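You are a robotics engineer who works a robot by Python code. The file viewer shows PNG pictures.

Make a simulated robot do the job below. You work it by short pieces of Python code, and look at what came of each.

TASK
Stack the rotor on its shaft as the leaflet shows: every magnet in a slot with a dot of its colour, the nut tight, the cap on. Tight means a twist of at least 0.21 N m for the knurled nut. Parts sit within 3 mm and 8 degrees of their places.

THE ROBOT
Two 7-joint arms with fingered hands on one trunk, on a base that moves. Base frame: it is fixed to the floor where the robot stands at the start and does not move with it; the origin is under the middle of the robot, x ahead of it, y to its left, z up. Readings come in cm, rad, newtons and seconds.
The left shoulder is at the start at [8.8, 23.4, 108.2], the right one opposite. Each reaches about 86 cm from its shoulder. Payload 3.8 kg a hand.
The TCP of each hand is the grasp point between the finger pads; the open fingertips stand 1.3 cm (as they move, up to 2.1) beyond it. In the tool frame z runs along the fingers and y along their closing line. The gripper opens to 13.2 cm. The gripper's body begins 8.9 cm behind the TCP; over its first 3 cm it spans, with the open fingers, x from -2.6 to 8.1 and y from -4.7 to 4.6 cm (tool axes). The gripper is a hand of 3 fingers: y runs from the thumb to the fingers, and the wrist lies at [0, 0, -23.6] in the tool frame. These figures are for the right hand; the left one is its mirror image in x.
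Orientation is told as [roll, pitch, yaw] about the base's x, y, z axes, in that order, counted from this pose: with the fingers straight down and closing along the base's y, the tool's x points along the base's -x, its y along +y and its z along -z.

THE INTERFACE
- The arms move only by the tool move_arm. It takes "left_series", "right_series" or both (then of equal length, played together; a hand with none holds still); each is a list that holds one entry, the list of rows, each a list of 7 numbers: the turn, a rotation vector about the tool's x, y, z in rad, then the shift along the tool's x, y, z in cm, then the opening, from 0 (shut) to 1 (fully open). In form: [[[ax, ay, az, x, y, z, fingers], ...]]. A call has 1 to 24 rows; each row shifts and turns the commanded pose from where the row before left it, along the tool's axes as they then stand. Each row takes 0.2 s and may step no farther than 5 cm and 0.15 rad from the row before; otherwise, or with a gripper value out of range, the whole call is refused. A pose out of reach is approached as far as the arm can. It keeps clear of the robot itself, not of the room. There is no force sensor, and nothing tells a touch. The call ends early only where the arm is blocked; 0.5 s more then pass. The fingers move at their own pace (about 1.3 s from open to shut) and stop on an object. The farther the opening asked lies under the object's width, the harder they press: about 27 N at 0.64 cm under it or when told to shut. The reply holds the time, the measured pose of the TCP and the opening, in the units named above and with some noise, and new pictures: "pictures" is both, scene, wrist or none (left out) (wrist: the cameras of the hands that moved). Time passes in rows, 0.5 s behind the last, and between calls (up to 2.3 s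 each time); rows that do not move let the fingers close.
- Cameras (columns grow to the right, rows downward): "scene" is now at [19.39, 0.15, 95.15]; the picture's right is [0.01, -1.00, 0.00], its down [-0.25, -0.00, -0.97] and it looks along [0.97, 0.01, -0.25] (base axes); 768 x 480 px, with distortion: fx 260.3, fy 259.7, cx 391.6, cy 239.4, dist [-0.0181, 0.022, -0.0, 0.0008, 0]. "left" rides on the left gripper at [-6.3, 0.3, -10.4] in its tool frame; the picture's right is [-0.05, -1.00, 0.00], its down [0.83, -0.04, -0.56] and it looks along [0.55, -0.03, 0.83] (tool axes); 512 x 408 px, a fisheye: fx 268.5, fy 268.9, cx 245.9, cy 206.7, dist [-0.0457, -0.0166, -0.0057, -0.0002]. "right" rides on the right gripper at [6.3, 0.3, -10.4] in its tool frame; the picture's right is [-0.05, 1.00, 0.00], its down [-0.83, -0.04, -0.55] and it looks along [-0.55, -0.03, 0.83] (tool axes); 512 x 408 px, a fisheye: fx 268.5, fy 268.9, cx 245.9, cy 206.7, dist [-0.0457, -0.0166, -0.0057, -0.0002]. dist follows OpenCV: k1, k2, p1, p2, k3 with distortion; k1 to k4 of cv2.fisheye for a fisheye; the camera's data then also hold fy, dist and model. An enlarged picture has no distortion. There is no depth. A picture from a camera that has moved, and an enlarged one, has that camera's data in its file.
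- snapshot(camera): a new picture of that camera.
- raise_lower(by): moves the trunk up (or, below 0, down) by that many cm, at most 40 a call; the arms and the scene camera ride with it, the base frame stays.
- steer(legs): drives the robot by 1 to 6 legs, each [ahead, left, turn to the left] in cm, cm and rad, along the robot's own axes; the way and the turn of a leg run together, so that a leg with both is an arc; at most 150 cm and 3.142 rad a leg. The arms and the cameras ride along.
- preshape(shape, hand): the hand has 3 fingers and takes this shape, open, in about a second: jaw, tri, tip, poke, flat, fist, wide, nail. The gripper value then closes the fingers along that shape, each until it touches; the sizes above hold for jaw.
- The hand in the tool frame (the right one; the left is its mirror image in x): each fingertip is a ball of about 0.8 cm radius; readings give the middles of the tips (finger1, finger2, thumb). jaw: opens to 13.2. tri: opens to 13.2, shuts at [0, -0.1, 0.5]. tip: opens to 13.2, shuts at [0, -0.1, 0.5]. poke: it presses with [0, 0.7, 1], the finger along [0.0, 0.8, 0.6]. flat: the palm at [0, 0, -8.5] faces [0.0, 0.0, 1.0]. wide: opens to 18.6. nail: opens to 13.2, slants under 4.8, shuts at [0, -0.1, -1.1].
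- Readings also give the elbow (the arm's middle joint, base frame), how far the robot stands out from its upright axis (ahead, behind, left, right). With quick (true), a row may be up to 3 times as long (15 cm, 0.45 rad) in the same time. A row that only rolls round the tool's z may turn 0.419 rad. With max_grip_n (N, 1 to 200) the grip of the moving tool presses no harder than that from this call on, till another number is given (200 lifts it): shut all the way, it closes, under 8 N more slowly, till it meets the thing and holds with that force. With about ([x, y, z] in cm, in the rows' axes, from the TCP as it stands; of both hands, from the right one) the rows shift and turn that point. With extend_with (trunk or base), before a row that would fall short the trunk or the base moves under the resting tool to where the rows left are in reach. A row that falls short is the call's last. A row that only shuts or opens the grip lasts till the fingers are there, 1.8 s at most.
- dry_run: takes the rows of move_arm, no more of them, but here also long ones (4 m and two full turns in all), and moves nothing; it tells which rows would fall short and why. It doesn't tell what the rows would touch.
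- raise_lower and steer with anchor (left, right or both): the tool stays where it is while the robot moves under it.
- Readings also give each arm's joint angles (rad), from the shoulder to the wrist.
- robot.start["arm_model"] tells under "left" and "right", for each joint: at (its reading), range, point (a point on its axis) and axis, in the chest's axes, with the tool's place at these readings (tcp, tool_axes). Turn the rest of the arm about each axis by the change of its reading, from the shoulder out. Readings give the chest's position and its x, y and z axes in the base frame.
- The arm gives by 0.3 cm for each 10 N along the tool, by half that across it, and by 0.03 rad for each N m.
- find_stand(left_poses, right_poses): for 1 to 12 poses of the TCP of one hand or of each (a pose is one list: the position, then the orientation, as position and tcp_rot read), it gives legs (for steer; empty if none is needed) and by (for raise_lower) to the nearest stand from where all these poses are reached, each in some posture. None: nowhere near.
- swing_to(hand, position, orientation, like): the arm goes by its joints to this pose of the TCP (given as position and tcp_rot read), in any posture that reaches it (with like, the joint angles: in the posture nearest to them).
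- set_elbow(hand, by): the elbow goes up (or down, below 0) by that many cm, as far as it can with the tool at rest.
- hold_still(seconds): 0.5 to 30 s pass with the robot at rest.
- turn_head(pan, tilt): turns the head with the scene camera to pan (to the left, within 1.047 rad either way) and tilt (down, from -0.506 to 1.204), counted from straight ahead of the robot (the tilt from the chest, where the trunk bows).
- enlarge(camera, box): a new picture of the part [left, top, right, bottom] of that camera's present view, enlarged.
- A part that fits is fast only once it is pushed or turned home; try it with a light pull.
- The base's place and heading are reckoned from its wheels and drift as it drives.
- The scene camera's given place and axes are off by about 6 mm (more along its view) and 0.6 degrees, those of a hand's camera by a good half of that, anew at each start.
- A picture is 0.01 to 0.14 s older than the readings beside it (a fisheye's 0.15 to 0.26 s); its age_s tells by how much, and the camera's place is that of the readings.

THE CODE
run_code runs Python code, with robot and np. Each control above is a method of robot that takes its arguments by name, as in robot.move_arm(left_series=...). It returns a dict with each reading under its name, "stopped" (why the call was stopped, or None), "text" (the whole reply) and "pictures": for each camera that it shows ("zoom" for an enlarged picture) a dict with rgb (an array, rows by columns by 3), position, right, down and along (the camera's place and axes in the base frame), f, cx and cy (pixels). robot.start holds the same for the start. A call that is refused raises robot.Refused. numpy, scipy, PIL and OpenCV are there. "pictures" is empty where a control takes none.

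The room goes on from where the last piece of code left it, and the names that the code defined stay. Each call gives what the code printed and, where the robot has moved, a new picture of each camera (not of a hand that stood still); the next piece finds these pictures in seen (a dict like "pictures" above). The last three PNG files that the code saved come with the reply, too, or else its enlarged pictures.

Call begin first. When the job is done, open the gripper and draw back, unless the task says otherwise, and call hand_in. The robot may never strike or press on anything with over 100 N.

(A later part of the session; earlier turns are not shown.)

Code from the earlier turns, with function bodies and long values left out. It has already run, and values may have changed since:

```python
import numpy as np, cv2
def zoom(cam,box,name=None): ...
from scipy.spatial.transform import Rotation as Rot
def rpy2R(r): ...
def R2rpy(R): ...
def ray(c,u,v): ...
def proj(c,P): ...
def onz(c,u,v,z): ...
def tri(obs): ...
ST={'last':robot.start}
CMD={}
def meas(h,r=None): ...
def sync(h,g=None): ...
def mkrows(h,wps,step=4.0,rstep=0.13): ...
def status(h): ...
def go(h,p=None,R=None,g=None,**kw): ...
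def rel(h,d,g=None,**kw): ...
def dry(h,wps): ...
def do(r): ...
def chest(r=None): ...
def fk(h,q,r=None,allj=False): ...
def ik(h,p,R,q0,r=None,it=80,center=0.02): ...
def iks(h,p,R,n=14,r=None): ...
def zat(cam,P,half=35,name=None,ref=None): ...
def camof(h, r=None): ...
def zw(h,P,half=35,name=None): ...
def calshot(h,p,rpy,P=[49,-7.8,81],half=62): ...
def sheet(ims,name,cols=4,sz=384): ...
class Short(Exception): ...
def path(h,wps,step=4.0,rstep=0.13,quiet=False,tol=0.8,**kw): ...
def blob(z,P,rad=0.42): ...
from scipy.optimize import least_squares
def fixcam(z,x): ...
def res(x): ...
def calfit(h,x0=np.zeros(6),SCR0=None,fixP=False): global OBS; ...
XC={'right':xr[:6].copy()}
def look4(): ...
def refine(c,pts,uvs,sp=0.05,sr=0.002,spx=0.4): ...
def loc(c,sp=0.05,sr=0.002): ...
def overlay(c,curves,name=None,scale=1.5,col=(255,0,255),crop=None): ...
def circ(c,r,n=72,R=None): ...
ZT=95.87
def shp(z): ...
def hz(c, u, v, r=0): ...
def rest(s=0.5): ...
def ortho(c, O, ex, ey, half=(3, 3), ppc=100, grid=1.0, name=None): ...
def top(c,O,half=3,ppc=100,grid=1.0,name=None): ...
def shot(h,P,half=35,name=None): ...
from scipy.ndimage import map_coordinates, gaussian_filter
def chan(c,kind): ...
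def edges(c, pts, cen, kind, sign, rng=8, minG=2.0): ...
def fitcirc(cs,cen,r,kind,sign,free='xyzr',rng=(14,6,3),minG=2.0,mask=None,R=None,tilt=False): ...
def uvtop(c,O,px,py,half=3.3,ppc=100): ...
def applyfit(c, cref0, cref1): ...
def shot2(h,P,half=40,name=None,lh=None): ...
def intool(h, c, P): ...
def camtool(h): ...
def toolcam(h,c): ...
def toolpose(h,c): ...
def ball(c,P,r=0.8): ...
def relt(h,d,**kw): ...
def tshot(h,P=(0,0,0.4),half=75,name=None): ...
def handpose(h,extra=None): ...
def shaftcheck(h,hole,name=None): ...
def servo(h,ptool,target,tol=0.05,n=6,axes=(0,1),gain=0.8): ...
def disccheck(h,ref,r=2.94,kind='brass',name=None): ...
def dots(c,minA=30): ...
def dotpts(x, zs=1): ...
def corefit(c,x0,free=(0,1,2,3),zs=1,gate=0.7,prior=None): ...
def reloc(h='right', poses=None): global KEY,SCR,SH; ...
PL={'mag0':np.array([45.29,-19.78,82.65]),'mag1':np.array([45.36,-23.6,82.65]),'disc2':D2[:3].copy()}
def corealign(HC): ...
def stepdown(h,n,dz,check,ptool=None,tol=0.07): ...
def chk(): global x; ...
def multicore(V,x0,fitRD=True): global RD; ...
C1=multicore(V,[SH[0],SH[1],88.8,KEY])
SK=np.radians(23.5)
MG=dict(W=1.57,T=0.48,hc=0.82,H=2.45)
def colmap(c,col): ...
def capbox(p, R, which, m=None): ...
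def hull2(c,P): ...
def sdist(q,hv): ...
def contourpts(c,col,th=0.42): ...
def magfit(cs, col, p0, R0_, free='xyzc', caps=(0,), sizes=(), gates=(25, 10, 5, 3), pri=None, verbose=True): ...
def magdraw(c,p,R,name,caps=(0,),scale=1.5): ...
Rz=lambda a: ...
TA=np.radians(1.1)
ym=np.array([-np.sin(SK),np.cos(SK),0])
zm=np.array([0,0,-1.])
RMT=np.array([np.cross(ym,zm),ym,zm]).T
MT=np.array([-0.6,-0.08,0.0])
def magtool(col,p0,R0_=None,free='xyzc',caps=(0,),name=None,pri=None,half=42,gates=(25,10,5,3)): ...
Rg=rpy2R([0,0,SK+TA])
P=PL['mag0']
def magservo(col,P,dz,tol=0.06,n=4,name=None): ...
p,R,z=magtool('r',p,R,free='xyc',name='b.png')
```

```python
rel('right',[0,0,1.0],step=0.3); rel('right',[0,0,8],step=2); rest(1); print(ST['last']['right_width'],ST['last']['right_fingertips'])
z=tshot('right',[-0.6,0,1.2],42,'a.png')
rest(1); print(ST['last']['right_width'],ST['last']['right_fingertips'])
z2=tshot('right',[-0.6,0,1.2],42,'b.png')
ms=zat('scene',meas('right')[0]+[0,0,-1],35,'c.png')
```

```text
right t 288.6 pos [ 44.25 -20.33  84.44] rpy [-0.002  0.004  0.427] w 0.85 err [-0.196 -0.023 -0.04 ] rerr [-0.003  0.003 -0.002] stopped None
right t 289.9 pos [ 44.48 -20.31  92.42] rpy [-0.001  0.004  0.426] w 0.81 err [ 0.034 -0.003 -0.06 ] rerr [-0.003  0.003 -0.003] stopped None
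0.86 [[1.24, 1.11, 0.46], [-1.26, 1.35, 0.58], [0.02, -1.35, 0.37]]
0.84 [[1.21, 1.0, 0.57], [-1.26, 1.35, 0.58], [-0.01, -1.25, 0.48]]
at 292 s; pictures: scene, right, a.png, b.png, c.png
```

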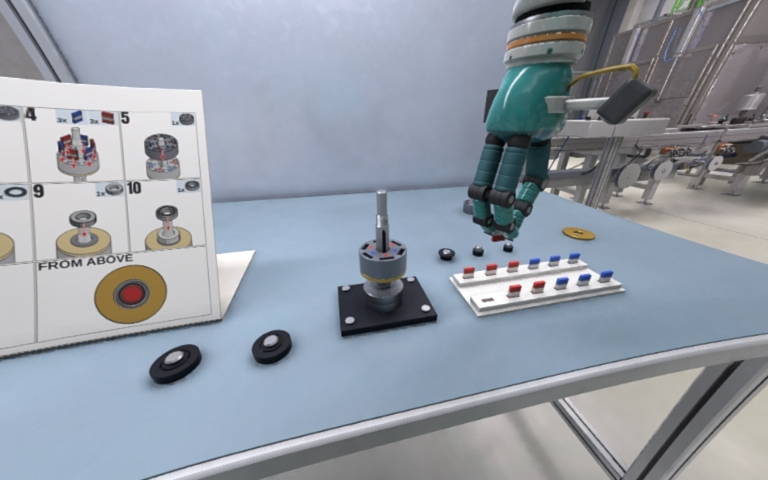

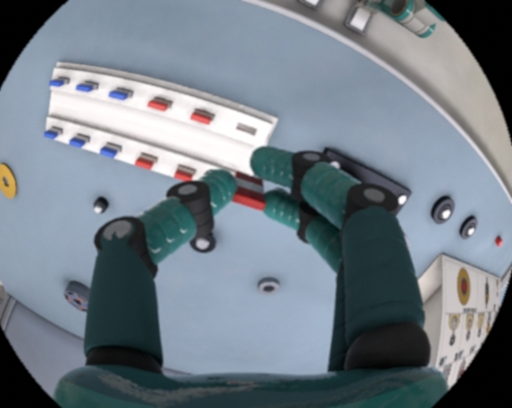

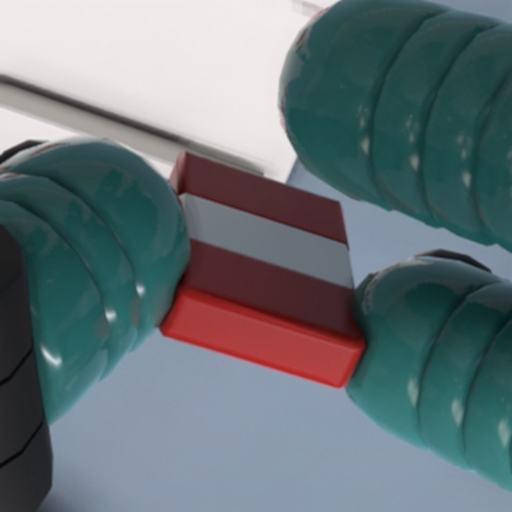

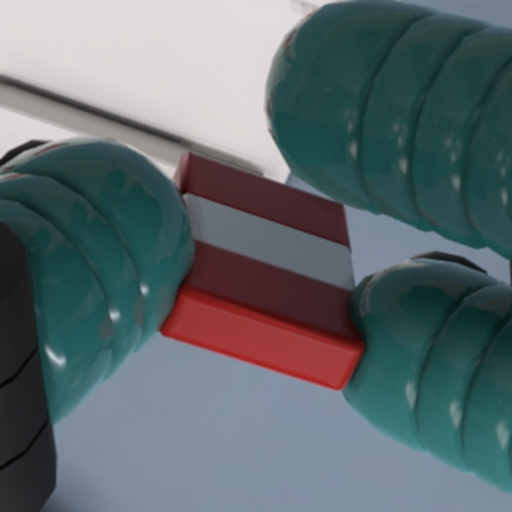

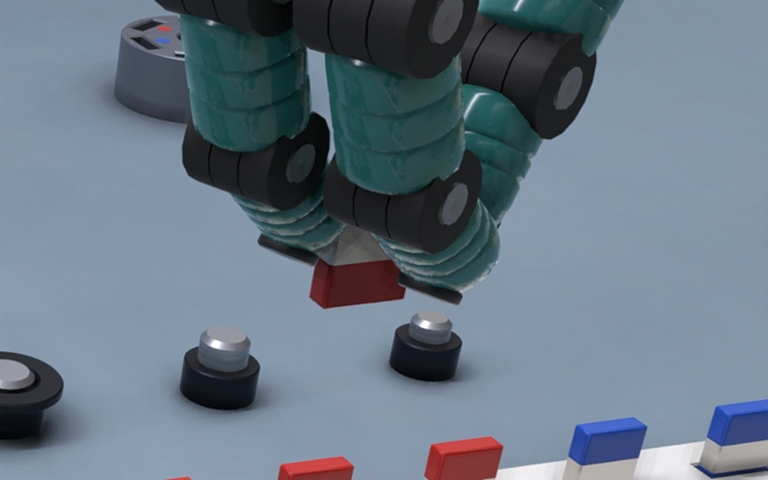

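```python
def contourpts2(c,col,th=0.42):
    m=colmap(c,col); up=2
    M=cv2.resize(m.astype(np.float32),None,fx=up,fy=up,interpolation=cv2.INTER_LINEAR)>th
    cs,_=cv2.findContours(M.astype(np.uint8),cv2.RETR_EXTERNAL,cv2.CHAIN_APPROX_NONE)
    a=gaussian_filter(c['rgb'].astype(float),(0.7,0.7,0)); out=[];fl=[]
    for cc in cs:
        if len(cc)<40: continue
        q=(cc[:,0,:].astype(float)+0.5)/up-0.5
        t=np.roll(q,-4,0)-np.roll(q,4,0); t/=np.linalg.norm(t,axis=1,keepdims=True)+1e-9; n=np.stack([t[:,1],-t[:,0]],1)
        if map_coordinates(m,[(q+2*n)[:,1],(q+2*n)[:,0]],order=1,mode='nearest').mean()>map_coordinates(m,[(q-2*n)[:,1],(q-2*n)[:,0]],order=1,mode='nearest').mean(): n=-n
        q=q[::3];n=n[::3]
        s=np.arange(-5,5.01,0.5); Q=q[:,None,:]+s[None,:,None]*n[:,None,:]
        pr=np.stack([map_coordinates(a[...,k],[Q[...,1],Q[...,0]],order=1,mode='nearest') for k in range(3)],-1)
        o=pr[:,-2:].mean(1); i_=pr[:,:2].mean(1); d=(i_-o); f=((pr-o[:,None])*d[:,None]).sum(2)/((d*d).sum(1)[:,None]+1e-6)
        pos=s[0]+0.5*(np.clip(f,0,1).sum(1)-0.5); q=q+pos[:,None]*n
        teal=(o[:,1]>o[:,0]*1.35+3)&(o[:,1]>o[:,2]*0.88)
        H_,W_=m.shape; ins=(q[:,0]>4)&(q[:,1]>4)&(q[:,0]<W_-5)&(q[:,1]<H_-5)
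        out.append(q[ins]);fl.append(teal[ins])
    return (np.concatenate(out),np.concatenate(fl)) if out else (np.zeros((0,2)),np.zeros(0,bool))
def magfit(cs,col,p0,R0_,free='xyzc',caps=(0,),sizes=(),gates=(25,10,5,3),pri=None,verbose=True):
    Q=[contourpts2(c,col) for c in cs]; idx=['xyzabc'.index(k) for k in free]
    y=np.r_[np.zeros(len(idx)),[MG[k] for k in sizes]]
    def un(y):
        v=np.zeros(6);v[idx]=y[:len(idx)]; m=dict(MG); m.update(dict(zip(sizes,y[len(idx):])))
        return np.array(p0,float)+v[:3],Rot.from_rotvec(v[3:]).as_matrix()@R0_,m,v
    for g in gates:
        p,R,m,v=un(y); sel=[]
        for c,(q,tl) in zip(cs,Q):
            if len(q)==0: sel.append([]);continue
            D=np.array([sdist(q,hull2(c,capbox(p,R,w,m))) for w in caps]); k=np.abs(D).argmin(0); ok=np.abs(D).min(0)<g*np.where(tl,2,1)
            sel.append([(w,q[ok&(k==i)],tl[ok&(k==i)]) for i,w in enumerate(caps)])
        def res(y):
            p,R,m,v=un(y); o=[]
            for c,s_ in zip(cs,sel):
                for w,q,tl in s_:
                    if len(q): d=sdist(q,hull2(c,capbox(p,R,w,m))); o.append(np.where(tl&(d<0),0.05*d,d))
            o=np.concatenate(o); fs=max(0.6,g/4); o=np.sign(o)*fs*np.sqrt(np.log1p((o/fs)**2))
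            return np.r_[o,v/np.array(pri)*2] if pri is not None else o
        s=least_squares(res,y,x_scale=0.05); y=s.x
    p,R,m,v=un(y)
    if verbose: print('mag',p,'dturn',v[3:],{k:round(float(m[k]),3) for k in sizes},'n',[[len(q[1]) for q in s_] for s_ in sel],'med',round(float(np.median(np.abs(s.fun))),2))
    return p,R,m
PRI=[1,1,0.05,0.1,0.1,0.2]
p,R,m=magfit([z2],'r',[-0.65,0.05,0],RMT,'xyzabc',(0,1),sizes=('H','hc','T'),pri=PRI)
p,R,m=magfit([z2],'r',[-0.65,0.05,0],RMT,'xyzabc',(0,1),pri=PRI)
magdraw(z2,p,R,'a.png',(0,1))
RS=2.295
def slot(C,j):
    a=C[3]+j*np.pi/3; return np.array([C[0]+RS*np.cos(a),C[1]+RS*np.sin(a),C[2]]),a
def magtarget(C,j,p,R,gap):
    # tool pose that puts the held magnet upright over slot j, its bottom 'gap' above the core
    s,a=slot(C,j); sg=np.sign(R[0,0])   # the magnet face that looks along the tool's +x goes outward
    out=np.array([np.cos(a),np.sin(a),0])*sg; up=np.array([0,0,1.]); Rw=np.array([out,np.cross(up,out),up]).T
    Rt=Rw@R.T; b=p-R[:,2]*MG['H']
    return s+[0,0,gap]-Rt@b,Rt
pt,Rt=magtarget(C1,0,p,R,1.0); print(pt,R2rpy(Rt))
HM=(p,R)
path('right',[([44.5,-20,99.8],None,None),([pt[0],pt[1],99.8],Rt,None)],step=3)
go('right',pt,step=2); rest()
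z=tshot('right',[-0.9,0,2],55,'b.png'); ms=zat('scene',shp(90),40,'c.png')
```

```text
mag [-0.474  0.122 -0.   ] dturn [ 0.081 -0.147  0.008] {'H': 2.023, 'hc': 0.035, 'T': 0.826} n [[275, 57]] med 0.1
mag [-0.706  0.174 -0.004] dturn [ 0.075 -0.046  0.028] {} n [[158, 41]] med 0.08
[45.508 -7.04  92.342] [0.075 0.045 0.452]
right t 294.0 pos [45.24 -7.13 99.8 ] rpy [0.073 0.042 0.451] w 0.71 err [-0.268 -0.09   0.   ] rerr [-0.001 -0.003 -0.001] stopped None
right t 295.3 pos [45.26 -6.73 92.41] rpy [0.078 0.043 0.452] w 0.89 err [-0.248  0.31   0.068] rerr [ 0.003 -0.     0.   ] stopped None
at 296 s; pictures: scene, right, a.png, b.png, c.png
```

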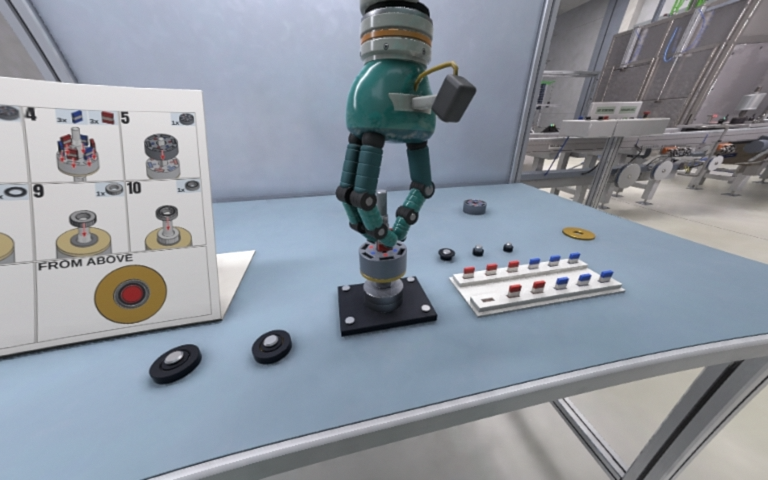

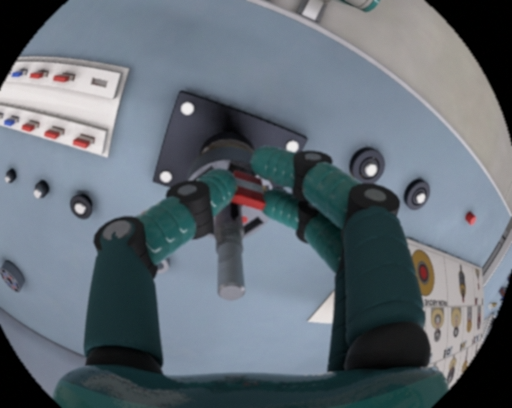

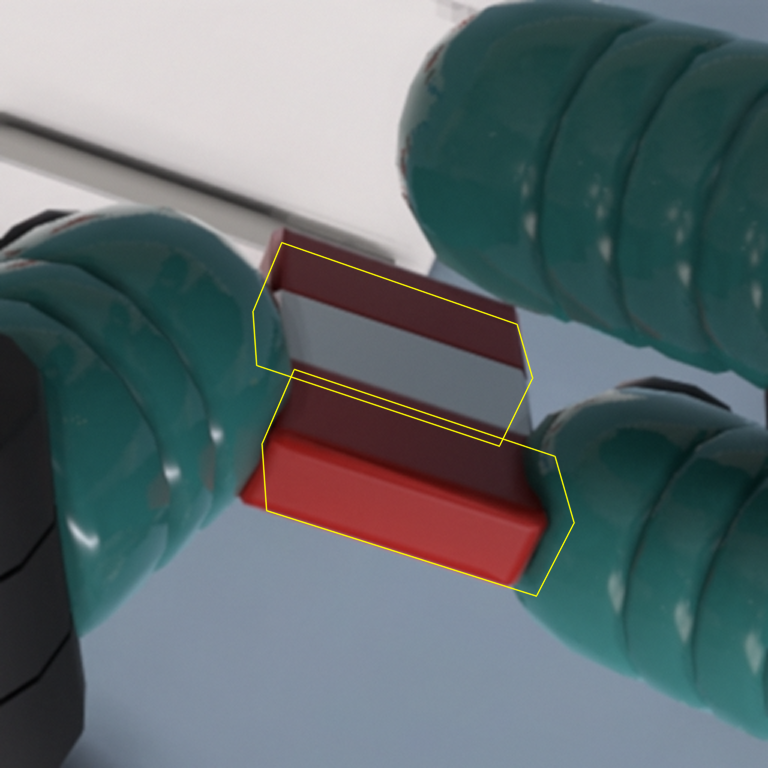

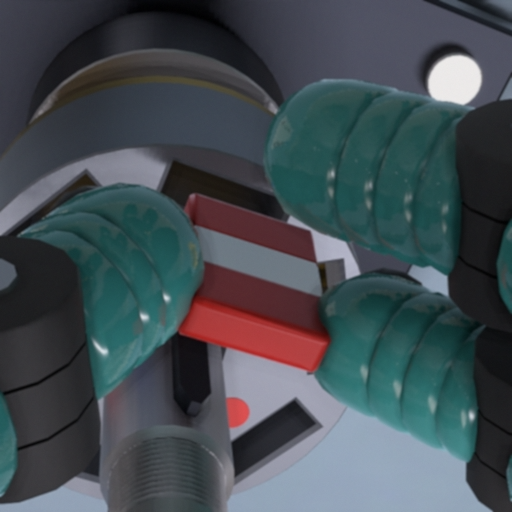

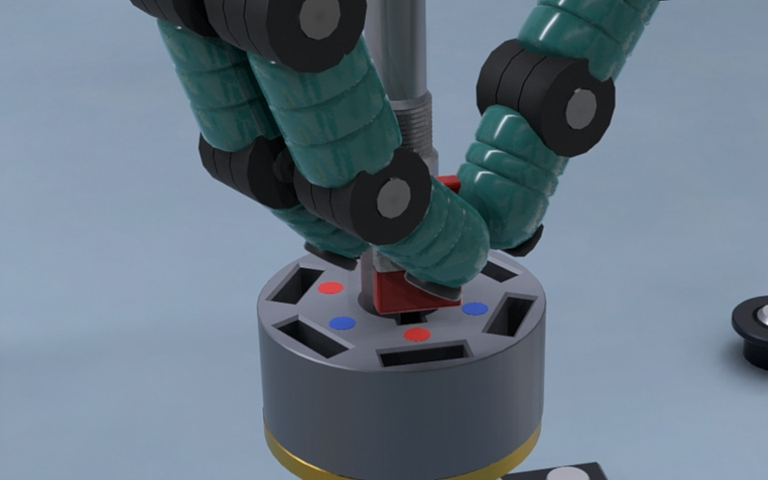

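```python
def linepts(c,P0,P1,inside,img,rng,n=10,minG=0.02,t0=0.12,t1=0.88,sign=1):
    # edge points along the projected line; img is high on the side of 'inside'
    t=np.linspace(t0,t1,n)[:,None]; uv=proj(c,P0+(P1-P0)*t); d=uv[-1]-uv[0]; d/=np.linalg.norm(d); nn=np.array([d[1],-d[0]])
    if (proj(c,inside)[0]-uv.mean(0))@nn>0: nn=-nn
    s=np.arange(-rng-2,rng+2.01,0.25); out=[]
    for i in range(n):
        q=uv[i]+s[:,None]*nn
        if q.min()<1 or q[:,0].max()>img.shape[1]-2 or q[:,1].max()>img.shape[0]-2: continue
        pr=np.mean([map_coordinates(img,[(q+k*d)[:,1],(q+k*d)[:,0]],order=1) for k in(-1,0,1)],0)
        g=gaussian_filter(-np.gradient(pr,0.25),2); g=np.abs(g) if sign==0 else g*sign
        j=(g*np.exp(-0.5*(s/(rng*1.2))**2)).argmax()
        while 0<j<len(s)-1 and g[j+1]>g[j]: j+=1
        while 0<j<len(s)-1 and g[j-1]>g[j]: j-=1
        if g[j]>minG and 3<j<len(s)-4:
            w=np.clip(g[max(j-8,0):j+9]-0.5*g[j],0,None); sj=(w*s[max(j-8,0):j+9]).sum()/w.sum()
            out.append((float(t[i,0]),uv[i]+sj*nn,nn))
    return out
def colimg(c,col):
    a=gaussian_filter(c['rgb'].astype(float),(0.6,0.6,0))
    if col=='r': return (a[...,0]-0.5*(a[...,1]+a[...,2]))/60
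    return (a[...,2]-a[...,1]*0.9-a[...,0]*0.1)/60
def maglines(c,p,R,m,which='all'):
    # visible edges in the magnet's frame: (A,B,inside point, name)
    v=R.T@(c['position']-p); sx=np.sign(v[0]); T=m['T']/2*sx; W=m['W']/2; H=m['H']; hc=m['hc']; ch=0.015
    L=[([T,-W,-H+ch],[T,W,-H+ch],[T,0,-H+0.3],'bot'),([T,-W,-H+hc],[T,W,-H+hc],[T,0,-H+0.3],'b1'),([T,-W,-hc],[T,W,-hc],[T,0,-0.3],'b2'),([-T,-W,-ch],[-T,W,-ch],[0,0,0],'far')]
    for sy in(-1,1):
        L.append(([-T,sy*W,-ch],[T,sy*W,-ch],[0,0,0],'end'))
        side=v[1]*sy>W   # that narrow face is seen
        if not side or abs(v[1])-W<0.25*abs(v[2]): L.append(([T,sy*W,-H],[T,sy*W,-H+hc],[T,0,-H+0.3],'side'+('v' if side else '')))
        else: L.append(([-T,sy*W,-H],[-T,sy*W,-H+hc],[T,0,-H+0.3],'sidef'))
    return [(np.array(a),np.array(b),np.array(i),n) for a,b,i,n in L]
def magfit2(cs,col,p0,R0_,free='xyzabc',sizes=(),rngs=(22,12,6,3,2.5),pri=(1,1,0.05,0.15,0.15,0.2),use=None,verbose=True):
    idx=['xyzabc'.index(k) for k in free]; IM=[colimg(c,col) for c in cs]
    y=np.r_[np.zeros(len(idx)),[MG[k] for k in sizes]]
    def un(y):
        v=np.zeros(6);v[idx]=y[:len(idx)]; m=dict(MG); m.update(dict(zip(sizes,y[len(idx):])))
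        return np.array(p0,float)+v[:3],Rot.from_rotvec(v[3:]).as_matrix()@R0_,m,v
    pL,RL=np.array(p0,float),R0_
    for rg in rngs:
        p,R,m,v=un(y); E=[]; pL,RL=p,R
        for ci,c in enumerate(cs):
            for k,(A,B,I,nm) in enumerate(maglines(c,p,R,m)):
                if use and not any(nm.startswith(u) for u in use): continue
                e=linepts(c,p+R@A,p+R@B,p+R@I,IM[ci],rg,12 if nm in('bot','b1','b2','far') else 7,0.03)
                if e: E.append((ci,k,nm,np.array([a[0] for a in e]),np.array([a[1] for a in e]),e[0][2]))
        def raw(y):
            p,R,m,v=un(y); o=[]; Ls=[maglines(c,pL,RL,m) for c in cs]
            for ci,k,nm,t,q,nn in E:
                A,B,I,_=Ls[ci][k]; uv=proj(cs[ci],p+(A+(B-A)*t[:,None])@R.T); o.append((uv-q)@nn)
            return o
        def res(y):
            o=np.concatenate(raw(y)); fs=max(0.7,rg/4); o=np.sign(o)*fs*np.sqrt(np.log1p((o/fs)**2))
            return np.r_[o,un(y)[3]/np.array(pri)*1.5]
        s=least_squares(res,y,x_scale=0.05); y=s.x
    p,R,m,v=un(y)
    if verbose: print('mag',p,'dturn',v[3:],{k:round(float(m[k]),3) for k in sizes},' '.join('%s:%d/%.1f'%(e[2],len(o),np.median(o)) for e,o in zip(E,raw(y))))
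    return p,R,m
def magcurves(p,R,m=None):
    m=m or MG; T=m['T']/2;W=m['W']/2
    sq=lambda z: np.array([[T,W,z],[T,-W,z],[-T,-W,z],[-T,W,z],[T,W,z]])@R.T+p
    return [sq(0),sq(-m['H'])]+[np.array([[T,sy*W,0],[T,sy*W,-m['H']]])@R.T+p for sy in(-1,1)]+[np.array([[T,-W,z],[T,W,z]])@R.T+p for z in(-m['hc'],m['hc']-m['H'])]
print(RMT)
p,R,m=magfit2([z2],'r',[-0.65,0.05,0],RMT,sizes=('H','hc','T','W'),pri=(1,1,0.02,0.05,0.05,0.2))
overlay(z2,magcurves(p,R,m),'a.png',col=(255,255,0))
ph,Rh,a2=handpose('right')
zw_=dict(z); M=np.array([z['right'],z['down'],z['along']]).T; zw_['position']=ph+Rh@z['position']; zw_['right'],zw_['down'],zw_['along']=(Rh@M).T
def scenecam(c,C):
    c=fixcam(c,XC['scene']); D=[d for d in dots(c) if abs(d[3]-1)<0.04]; P=dotpts(C); uv=proj(c,P); pts=[];uvs=[]
    for j in range(6):
        cand=[d for d in D if d[0]=='rb'[j%2] and np.linalg.norm(d[1]-uv[j])<16]
        if cand and 0.8<cand[0][2]/cv2.contourArea(proj(c,circ(P[j],0.27,24)).astype(np.float32))<1.35: pts.append(P[j]);uvs.append(cand[0][1])
    c2=refine(c,pts,uvs,0.12,0.003); print('scene dots',len(pts),c2['fit'][:3],round(c2['rms'],2)); return c2
msc=scenecam(ms,C1)
for a,b in [((378,315),(314,231)),((461,306),(197,196))]:
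    P,e=tri([(msc,*a),(zw_,*b)]); print(P,e,Rh.T@(P-ph))
print(slot(C1,0))
```

```text
[[-0.917 -0.399  0.   ]
 [-0.399  0.917  0.   ]
 [-0.     0.    -1.   ]]
mag [-0.667  0.041 -0.   ] dturn [0.033 0.01  0.017] {'H': 2.346, 'hc': 0.787, 'T': 0.5, 'W': 1.586} bot:12/0.1 b1:12/0.0 b2:12/-0.0 far:12/-0.0 end:7/0.5 sidev:4/-1.0 end:7/0.0 side:7/-0.1
handpose [45.45  -6.795 92.457] [0.077 0.042 0.453] rms 0.23856852427772307 reading [45.25 -6.74 92.44]
scene dots 4 [ 0.041 -0.097 -0.003] 0.25
[45.627 -5.638 89.999] [0.010319766927085385, 0.010319766927085564] [-0.768  0.774  2.495]
[45.709 -7.19  89.982] [0.020829258778051366, 0.02082925877804862] [-0.164 -0.657  2.427]
(array([46.068, -6.576, 88.878]), np.float64(3.153697617956325))
at 296 s; pictures: a.png
```

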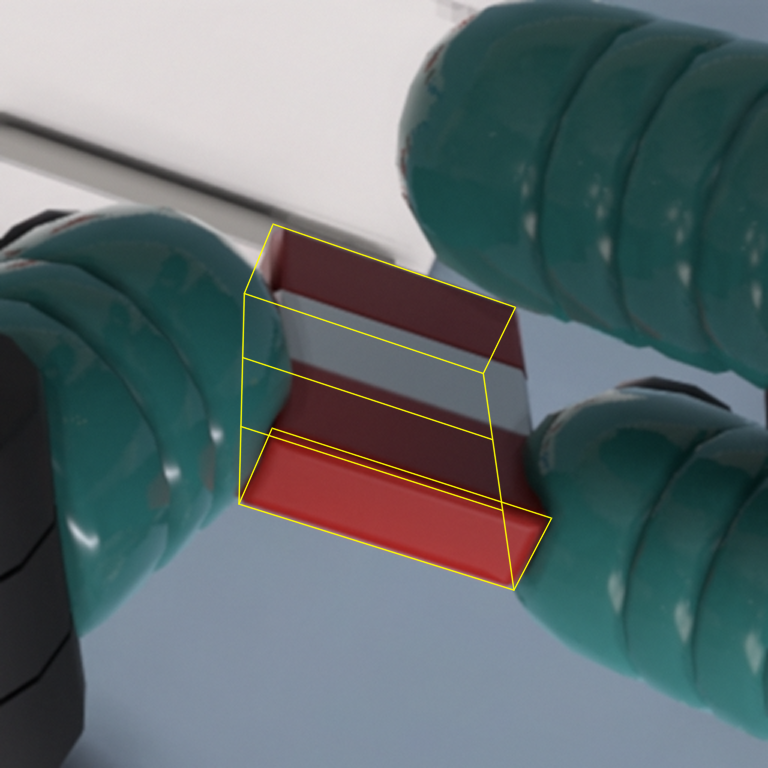

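```python
MG.update(W=1.59,T=0.5,hc=0.8,H=2.4)
def toworld(z,ph,Rh):
    c=dict(z); M=np.array([z['right'],z['down'],z['along']]).T; c['position']=ph+Rh@z['position']; c['right'],c['down'],c['along']=(Rh@M).T; return c
def slotrect(C,j,w=1.78,t=0.68):
    s,a=slot(C,j); o=np.array([np.cos(a),np.sin(a),0]); tt=np.array([-o[1],o[0],0])
    return np.array([s+o*t/2*i+tt*w/2*k for i,k in [(1,-1),(1,1),(-1,1),(-1,-1),(1,-1)]])
def occmask(c,extra=()):
    a=gaussian_filter(c['rgb'].astype(float),(1,1,0))
    m=((a[...,1]>a[...,0]*1.35+3)&(a[...,1]>a[...,2]*0.88)).astype(np.uint8)
    m=cv2.morphologyEx(m,cv2.MORPH_OPEN,np.ones((3,3))); m=cv2.morphologyEx(m,cv2.MORPH_CLOSE,np.ones((15,15)))
    for P in extra: cv2.fillConvexPoly(m,np.round(np.clip(hull2(c,P),-3000,3000)).astype(np.int32),1)
    return cv2.dilate(m,np.ones((11,11)))>0
def shaftpts(C): return np.concatenate([circ([C[0],C[1],C[2]],1.0,16),circ([C[0],C[1],max(92,C[2]+0.1)],0.9,16),circ([C[0],C[1],ZT],0.62,16)])
def slotfit(c,C,occ,rngs=(10,5,3),verbose=True):
    g=np.log(gaussian_filter(c['rgb'].astype(float).mean(2),0.7)+10); d=np.zeros(2)
    segs=[]
    for j in range(6):
        r=slotrect(C,j); s,a=slot(C,j)
        for k in range(4): segs.append((r[k],r[k+1],s,-1,10 if k%2==0 else 4))
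    rim=circ(C[:3],2.924,48)
    for k in range(48): segs.append((rim[k],rim[k+1],np.array(C[:3]),0,2))
    for rg in rngs:
        E=[]; D=np.r_[d,0]
        for A,B,I,sg,n in segs:
            uv=proj(c,[A+D,B+D])
            if uv.max()<0 or uv.min()>800: continue
            for t,q,nn in linepts(c,A+D,B+D,I+D,g,rg,n,0.035,sign=sg):
                if not occ[int(q[1]),int(q[0])]: E.append((A+(B-A)*t,q,nn))
        if len(E)<8: print('slotfit: few points'); return np.array(C),0
        P=np.array([e[0] for e in E]);Q=np.array([e[1] for e in E]);N=np.array([e[2] for e in E])
        s=least_squares(lambda y: np.r_[((proj(c,P+np.r_[y,0])-Q)*N).sum(1),y/0.1],d,loss='cauchy',f_scale=max(0.7,rg/4)); d=s.x
    if verbose: print('slotfit offset',d,'n',len(E),'med',round(float(np.median(np.abs(s.fun))),2))
    C2=np.array(C,float);C2[:2]+=d; return C2,len(E)
def look_insert(col,C,j,name=None):
    global HM
    ph,Rh,a2=handpose('right')
    z=tshot('right',[-0.9,0,2.0],58)
    p,R,m=magfit2([z],col,[HM[0][0],HM[0][1],HMZ],HM[1],rngs=(12,6,3,2.5),pri=(0.5,0.5,0.04,0.1,0.1,0.2)); HM=(p,R)
    c=toworld(z,ph,Rh); pw=ph+Rh@p; Rw=Rh@R
    C2,n=slotfit(c,C,occmask(c,[capbox(pw,Rw,2),shaftpts(C)]))
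    s,a=slot(C2,j); b=pw-Rw[:,2]*MG['H']; o=np.array([np.cos(a),np.sin(a),0]); tt=np.array([-o[1],o[0],0])
    sg=np.sign(Rw[:,0]@o); Rd=np.array([o*sg,np.cross([0,0,1],o*sg),[0,0,1]]).T; er=Rot.from_matrix(Rd@Rw.T).as_rotvec()
    e=s-b; print('   ERR radial %.3f tangential %.3f gap %.3f'%(e@o,e@tt,-e[2]),'turn',er,'w',ST['last']['right_width'])
    if name: overlay(c,[slotrect(C2,k) for k in range(6)]+[circ(C2[:3],2.924)]+magcurves(pw,Rw)[:2],name,1.6,col=(255,255,0))
    return e,er,Rh.T@(b-ph)
def correct(e,er,btool,dz=0,gain=0.9):
    h='right'; p,R=CMD[h]['p'],CMD[h]['R']; b=p+R@btool
    R2=Rot.from_rotvec(er).as_matrix()@R; b2=b+np.array([e[0]*gain,e[1]*gain,dz])
    go(h,b2-R2@btool,R2,quiet=True,step=0.5); rest()
HM=(np.array([-0.7,0.04,0.06]),R); HMZ=0.06
e,er,bt=look_insert('r',C1,0,'a.png')
correct(e,er,bt,dz=e[2]+0.45)
e,er,bt=look_insert('r',C1,0,'b.png')
ms=zat('scene',shp(89.5),40,'c.png')
```

```text
handpose [45.451 -6.794 92.455] [0.077 0.042 0.453] rms 0.24992304605113153 reading [45.25 -6.74 92.44]
mag [-0.7    0.031  0.058] dturn [ 0.025  0.007 -0.01 ] {} bot:12/-0.2 b1:12/-0.3 b2:12/-0.2 far:12/-0.0 end:7/0.3 sidev:5/-2.2 end:7/0.1 side:7/-0.2
slotfit offset [ 0.022 -0.015] n 66 med 0.51
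   ERR radial -0.172 tangential 0.115 gap 1.097 turn [ 0.008 -0.061 -0.024] w 0.63
handpose [45.488 -6.953 91.776] [ 0.059 -0.01   0.433] rms 0.314319709766739 reading [45.34 -7.19 91.79]
mag [-0.705  0.051  0.057] dturn [-0.014  0.005 -0.006] {} bot:12/-0.2 b1:12/-0.5 b2:12/-0.2 far:12/-0.0 end:7/-0.1 sidev:4/-2.5 end:7/0.0 side:7/-0.2
slotfit offset [-0.003 -0.011] n 55 med 0.6
   ERR radial 0.004 tangential -0.001 gap 0.453 turn [-0.008 -0.015 -0.011] w 0.92
at 297 s; pictures: scene, right, a.png, b.png, c.png
```

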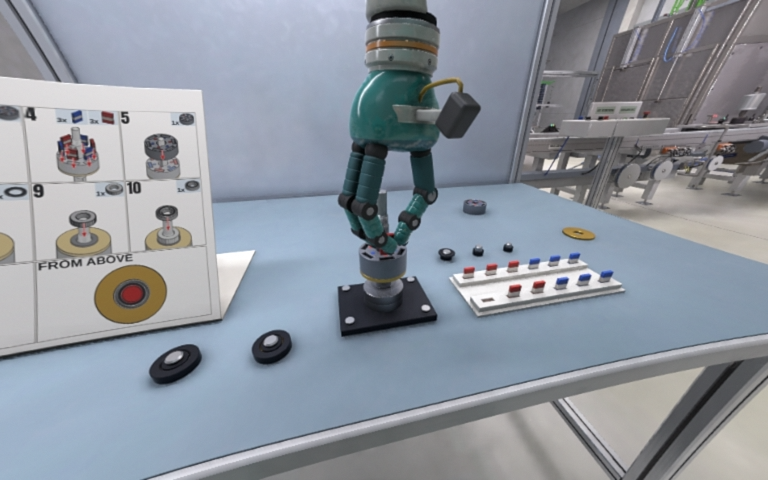

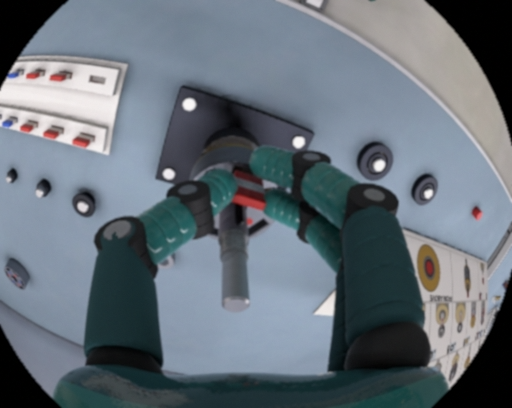

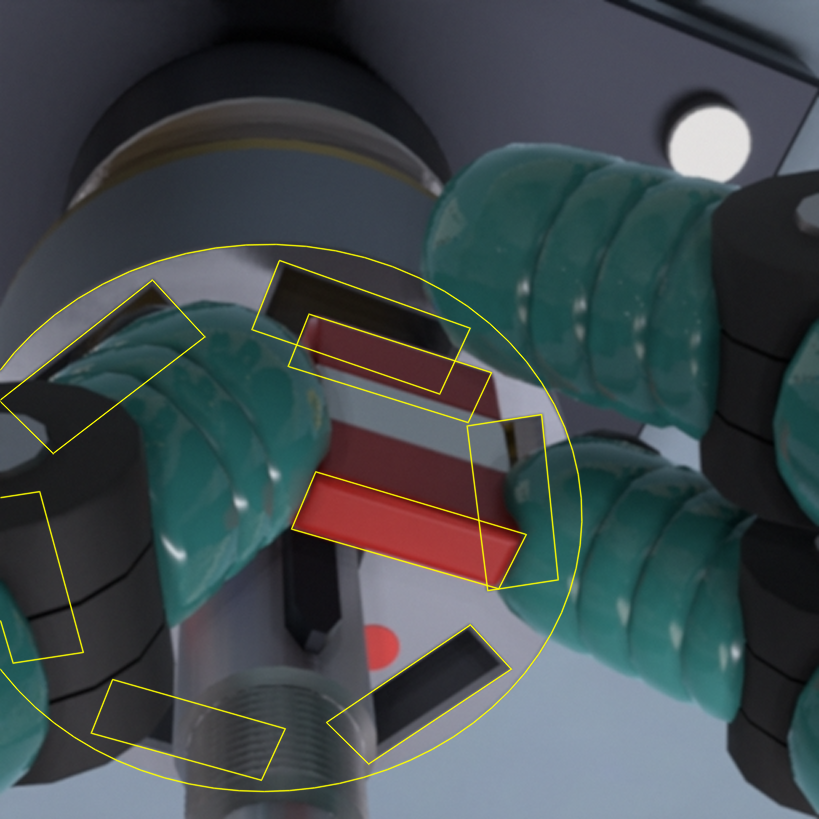

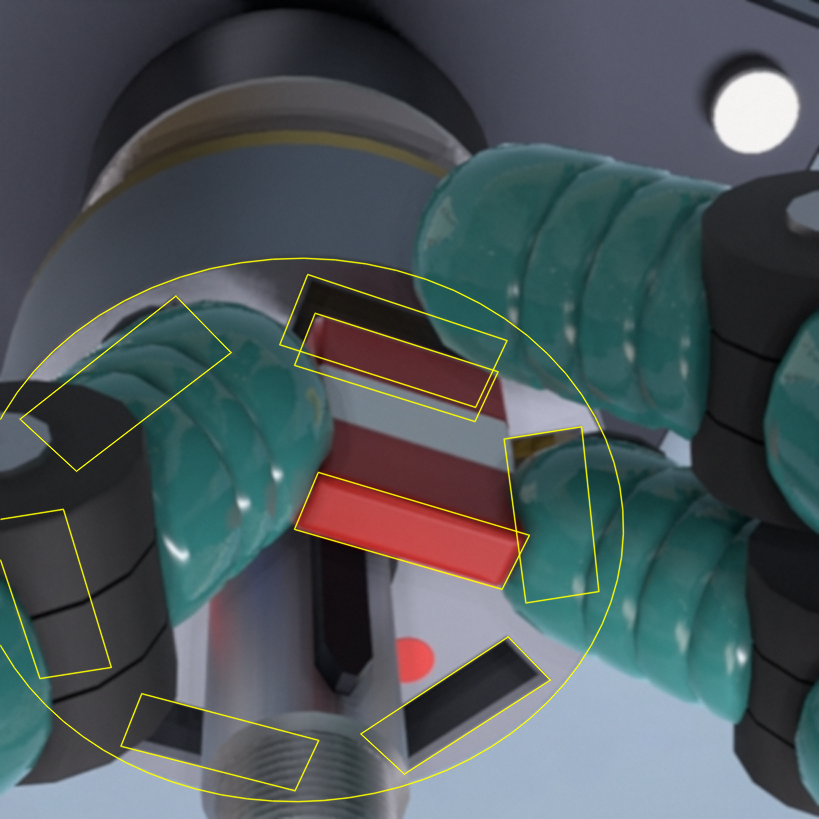

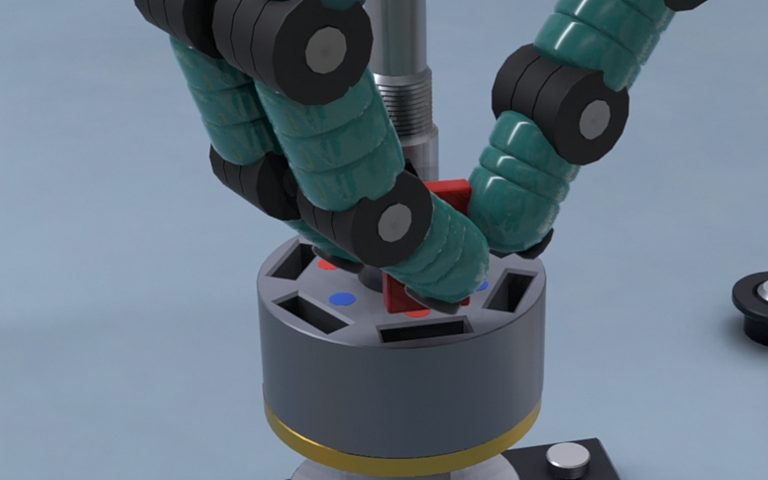

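```python
for gap in [0.15,-0.15,-0.45,-0.75]:
    correct(e if gap>-0.3 else e*0.5,er*0.7 if gap>-0.3 else np.zeros(3),bt,dz=e[2]+gap)
    e,er,bt=look_insert('r',C1,0,'b.png')
    if np.abs(er).max()>0.08 or np.hypot(e[0],e[1])>0.15: print('off'); break
ms=zat('scene',shp(89.5),40,'c.png')
```

```text
handpose [45.477 -6.944 91.396] [ 0.05  -0.022  0.419] rms 0.2975302917689585 reading [45.39 -7.06 91.41]
mag [-0.673  0.007  0.064] dturn [-0.007 -0.001 -0.005] {} bot:12/-0.2 b1:12/-0.6 b2:12/-0.2 far:12/0.1 end:7/0.8 sidev:4/-1.0 end:7/0.2 side:6/-0.8
slotfit offset [ 0.001 -0.012] n 48 med 0.72
   ERR radial 0.012 tangential -0.046 gap 0.069 turn [-0.011 -0.003 -0.002] w 0.75
handpose [45.482 -6.916 91.23 ] [ 0.037 -0.025  0.418] rms 0.20472491348799793 reading [45.28 -6.95 91.12]
mag [-0.689  0.06   0.065] dturn [-0.002  0.001  0.   ] {} bot:12/-0.2 b1:12/-0.4 b2:12/-0.2 far:12/0.1 end:7/1.1 sidev:3/-2.4 end:7/0.2 side:7/-0.4
slotfit offset [-0.021  0.003] n 52 med 0.64
   ERR radial 0.049 tangential -0.001 gap -0.093 turn [-0.002  0.003 -0.001] w 0.88
handpose [45.478 -6.911 90.785] [ 0.038 -0.026  0.419] rms 0.2955068868168044 reading [45.47 -6.95 90.69]
mag [-0.686  0.077  0.066] dturn [0.006 0.002 0.006] {} bot:4/-2.6 b1:12/-0.2 b2:12/-0.3 far:12/-0.1 end:6/2.9 sidev:3/-0.4 end:7/0.3 side:5/-0.2
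slotfit offset [-0.017 -0.011] n 41 med 0.48
   ERR radial 0.031 tangential 0.024 gap -0.539 turn [0.002 0.004 0.004] w 0.85
handpose [45.493 -6.921 90.57 ] [ 0.039 -0.025  0.419] rms 0.24997339701694543 reading [45.46 -6.94 90.54]
mag [-0.715  0.074  0.055] dturn [0.042 0.02  0.028] {} bot:6/-0.3 b1:12/-0.2 b2:12/-0.4 far:12/-0.1 end:7/0.1 end:7/0.1 side:3/0.1
slotfit offset [-0.009 -0.018] n 34 med 0.39
   ERR radial 0.057 tangential -0.083 gap -0.738 turn [0.048 0.001 0.033] w 0.86
at 302 s; pictures: scene, right, b.png, c.png
```

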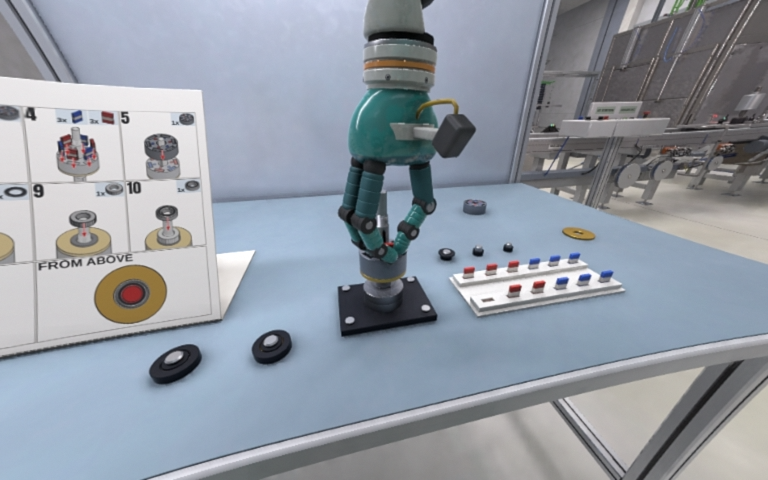

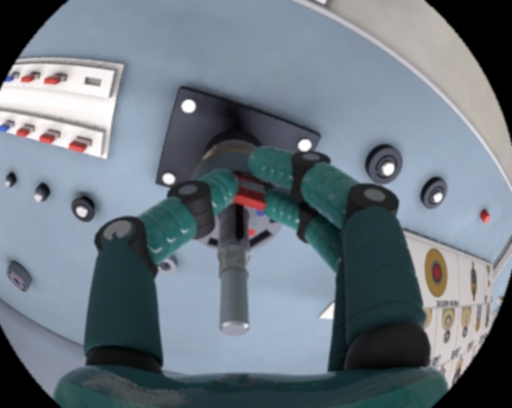

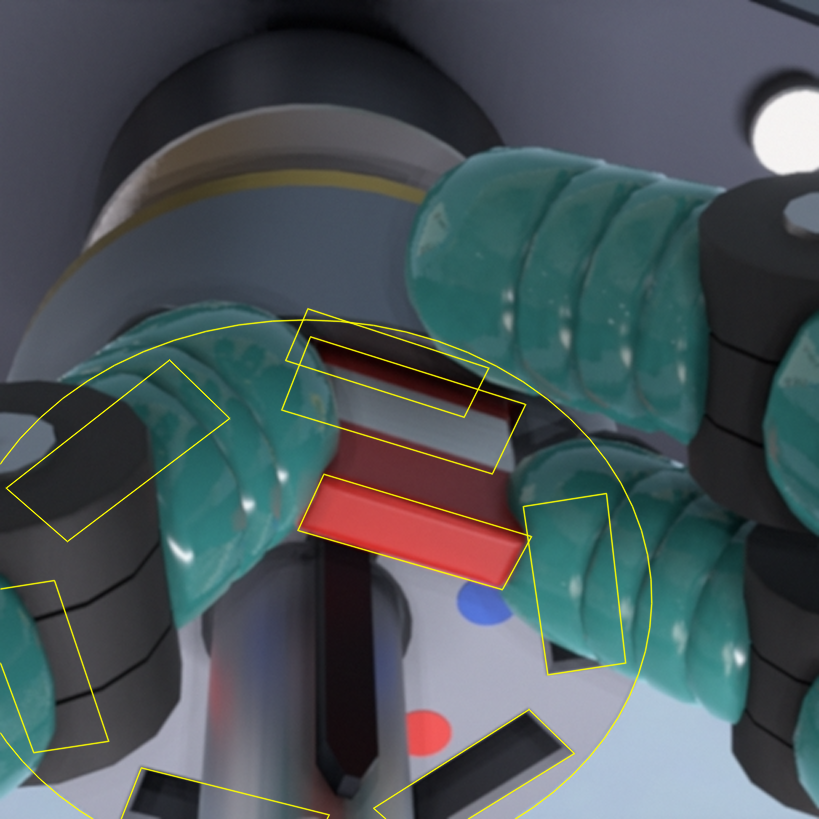

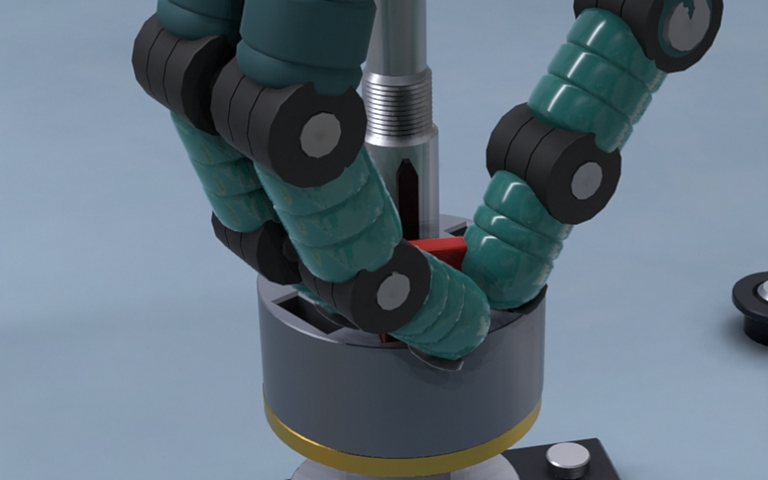

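```python
go('right',g=0.16); rest(1.0)
z=tshot('right',[-0.9,0,2.0],58,'a.png')
rel('right',[0,0,9.3],step=2.5); rest()
ms=zat('scene',shp(88.5),40,'c.png')
```

```text
right t 303.3 pos [45.47 -6.94 90.55] rpy [ 0.04  -0.024  0.417] w 1.98 err [ 0.049  0.138 -0.016] rerr [ 0.003 -0.003 -0.002] stopped None
right t 305.7 pos [45.41 -7.03 99.82] rpy [ 0.04  -0.024  0.417] w 2.08 err [-0.011  0.048 -0.046] rerr [ 0.003 -0.003 -0.002] stopped None
at 306 s; pictures: scene, right, a.png, c.png
```

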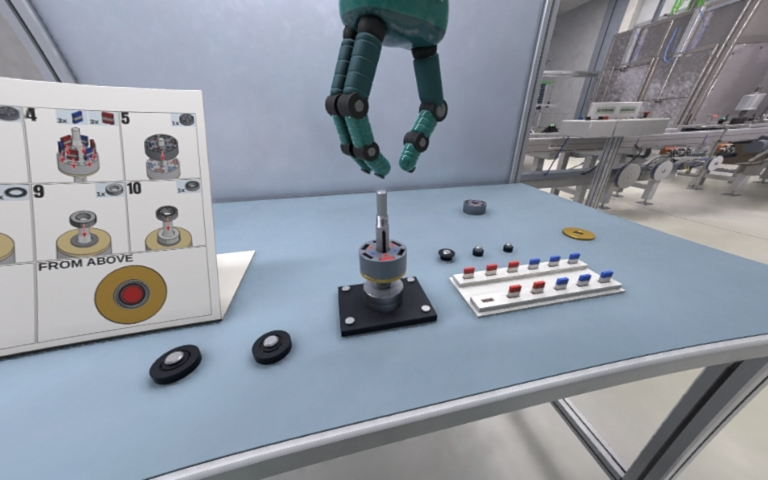

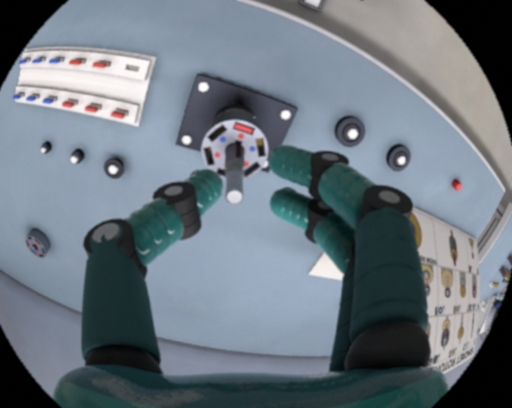

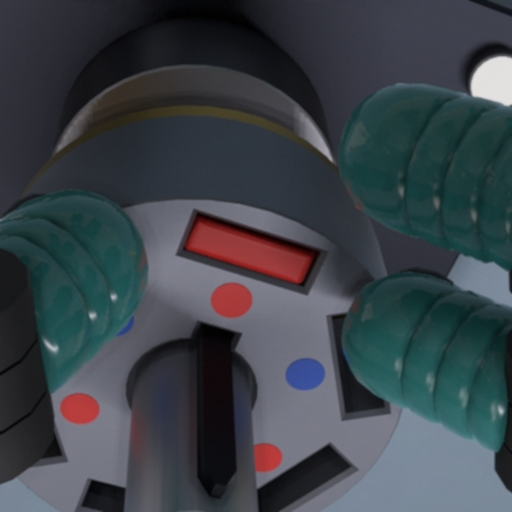

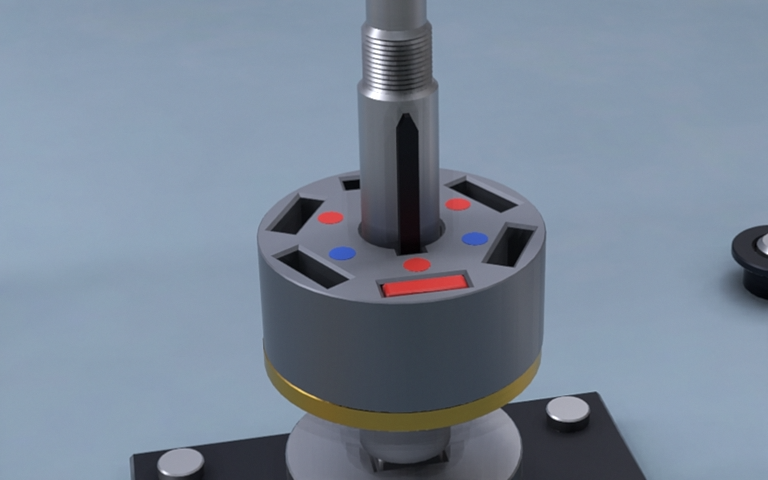

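```python
MT=np.array([-0.6,-0.05,0.0])
def magpos(row,i):
    return PL['mag0']+i*3.82*np.array([np.sin(TA),-np.cos(TA),0])+row*ROWD*np.array([np.cos(TA),np.sin(TA),0])
ROWD=6.0
def yawof(h):
    y=R2rpy(CMD[h]['R'])[2]
    return y
YAW={'right':0.42}
def travel(h,p,R,yaw,zsafe=99.8,g=None,step=3.5):
    # go at a safe height, turning through the unwrapped yaw
    y0=YAW[h]; p0=CMD[h]['p'].copy(); n=max(1,int(np.ceil(abs(yaw-y0)/1.2))); wps=[]
    if p0[2]<zsafe-0.05: p0[2]=zsafe; wps.append((p0.copy(),None,None))
    p1=np.array([p[0],p[1],zsafe])
    for k in range(1,n+1):
        wps.append((p0+(p1-p0)*k/n,R if k==n else rpy2R([0,0,y0+(yaw-y0)*k/n]),g))
    path(h,wps,step=step,quiet=True); YAW[h]=yaw
def magservo(col,P,tol=0.06,n=4,name=None,rngs=(26,14,6,3)):
    for i in range(n):
        zt=0.5*(meas('right')[0][2]+CMD['right']['p'][2])-P[2]
        z=tshot('right',[MT[0],MT[1],zt+0.8],42)
        p,R,m=magfit2([z],col,[MT[0],MT[1],zt],RMT,'xyc',rngs=rngs,use=('b2','far','end'),pri=(2,2,1,1,1,0.03))
        if name: overlay(z,magcurves(p,R)[:1],name,1.0,col=(255,255,0))
        e=(p-MT)*[1,1,0]
        if np.abs(e).max()<tol or i==n-1: break
        relt('right',e*0.9,quiet=True); rest()
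    return p,R
def pickmag(row,i,col):
    global HM,HMZ
    P=magpos(row,i); Rg=rpy2R([0,0,SK+TA])
    travel('right',P-Rg@MT,Rg,SK+TA,g=0.143)
    go('right',P-Rg@MT+[0,0,4],quiet=True); go('right',P-Rg@MT+[0,0,1.7],quiet=True); rest()
    p,R=magservo(col,P,0.07)
    if np.abs((p-MT)[:2]).max()>0.15: raise Exception('not centred')
    rel('right',[0,0,-0.9],quiet=True); rest(); magservo(col,P,0.07)
    rel('right',[0,0,-0.8],quiet=True); rest(); p,R=magservo(col,P,0.07,name='a.png')
    if np.abs((p-MT)[:2]).max()>0.13: raise Exception('not centred')
    HMZ=p[2]+0.06
    go('right',g=0.06,max_grip_n=8,quiet=True); rest(1.5); print(ST['last']['right_width'],ST['last']['right_fingertips'])
    rel('right',[0,0,1.5],step=0.3,quiet=True); rel('right',[0,0,6],step=2,quiet=True); rest(1)
    z=tshot('right',[-0.6,0,1.2],42)
    p,R,m=magfit2([z],col,[-0.68,0.05,HMZ],RMT,pri=(0.5,0.5,0.04,0.1,0.1,0.2)); HM=(p,R)
    overlay(z,magcurves(p,R)[:2],'b.png',1.0,col=(255,255,0)); print(ST['last']['right_width'],ST['last']['right_fingertips'])
pickmag(0,1,'r')
```

```text
mag [-0.434 -0.274  1.785] dturn [ 0.     0.    -0.001] {} b2:12/0.5 far:12/0.9 end:7/0.6 end:7/1.2
mag [-0.543 -0.03   1.77 ] dturn [ 0.     0.    -0.002] {} b2:12/0.5 far:12/1.1 end:7/0.4 end:7/1.8
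mag [-0.562 -0.003  0.73 ] dturn [0.    0.    0.007] {} b2:12/1.3 far:12/0.4 end:7/1.5 end:7/0.4
mag [-0.567 -0.005  0.015] dturn [ 0.     0.    -0.003] {} b2:12/0.5 far:12/1.0 end:7/0.7 end:7/1.7
1.08 [[1.18, 0.77, 0.37], [-1.21, 1.41, 0.48], [0.08, -1.26, 0.26]]
mag [-0.692  0.09   0.076] dturn [0.064 0.    0.074] {} bot:11/0.0 b1:12/-0.1 b2:12/-0.0 far:12/-0.1 end:5/0.0 side:6/0.5
1.04 [[1.18, 0.77, 0.37], [-1.2, 1.28, 0.44], [-0.04, -1.3, 0.41]]
at 319 s; pictures: scene, right, a.png, b.png
```

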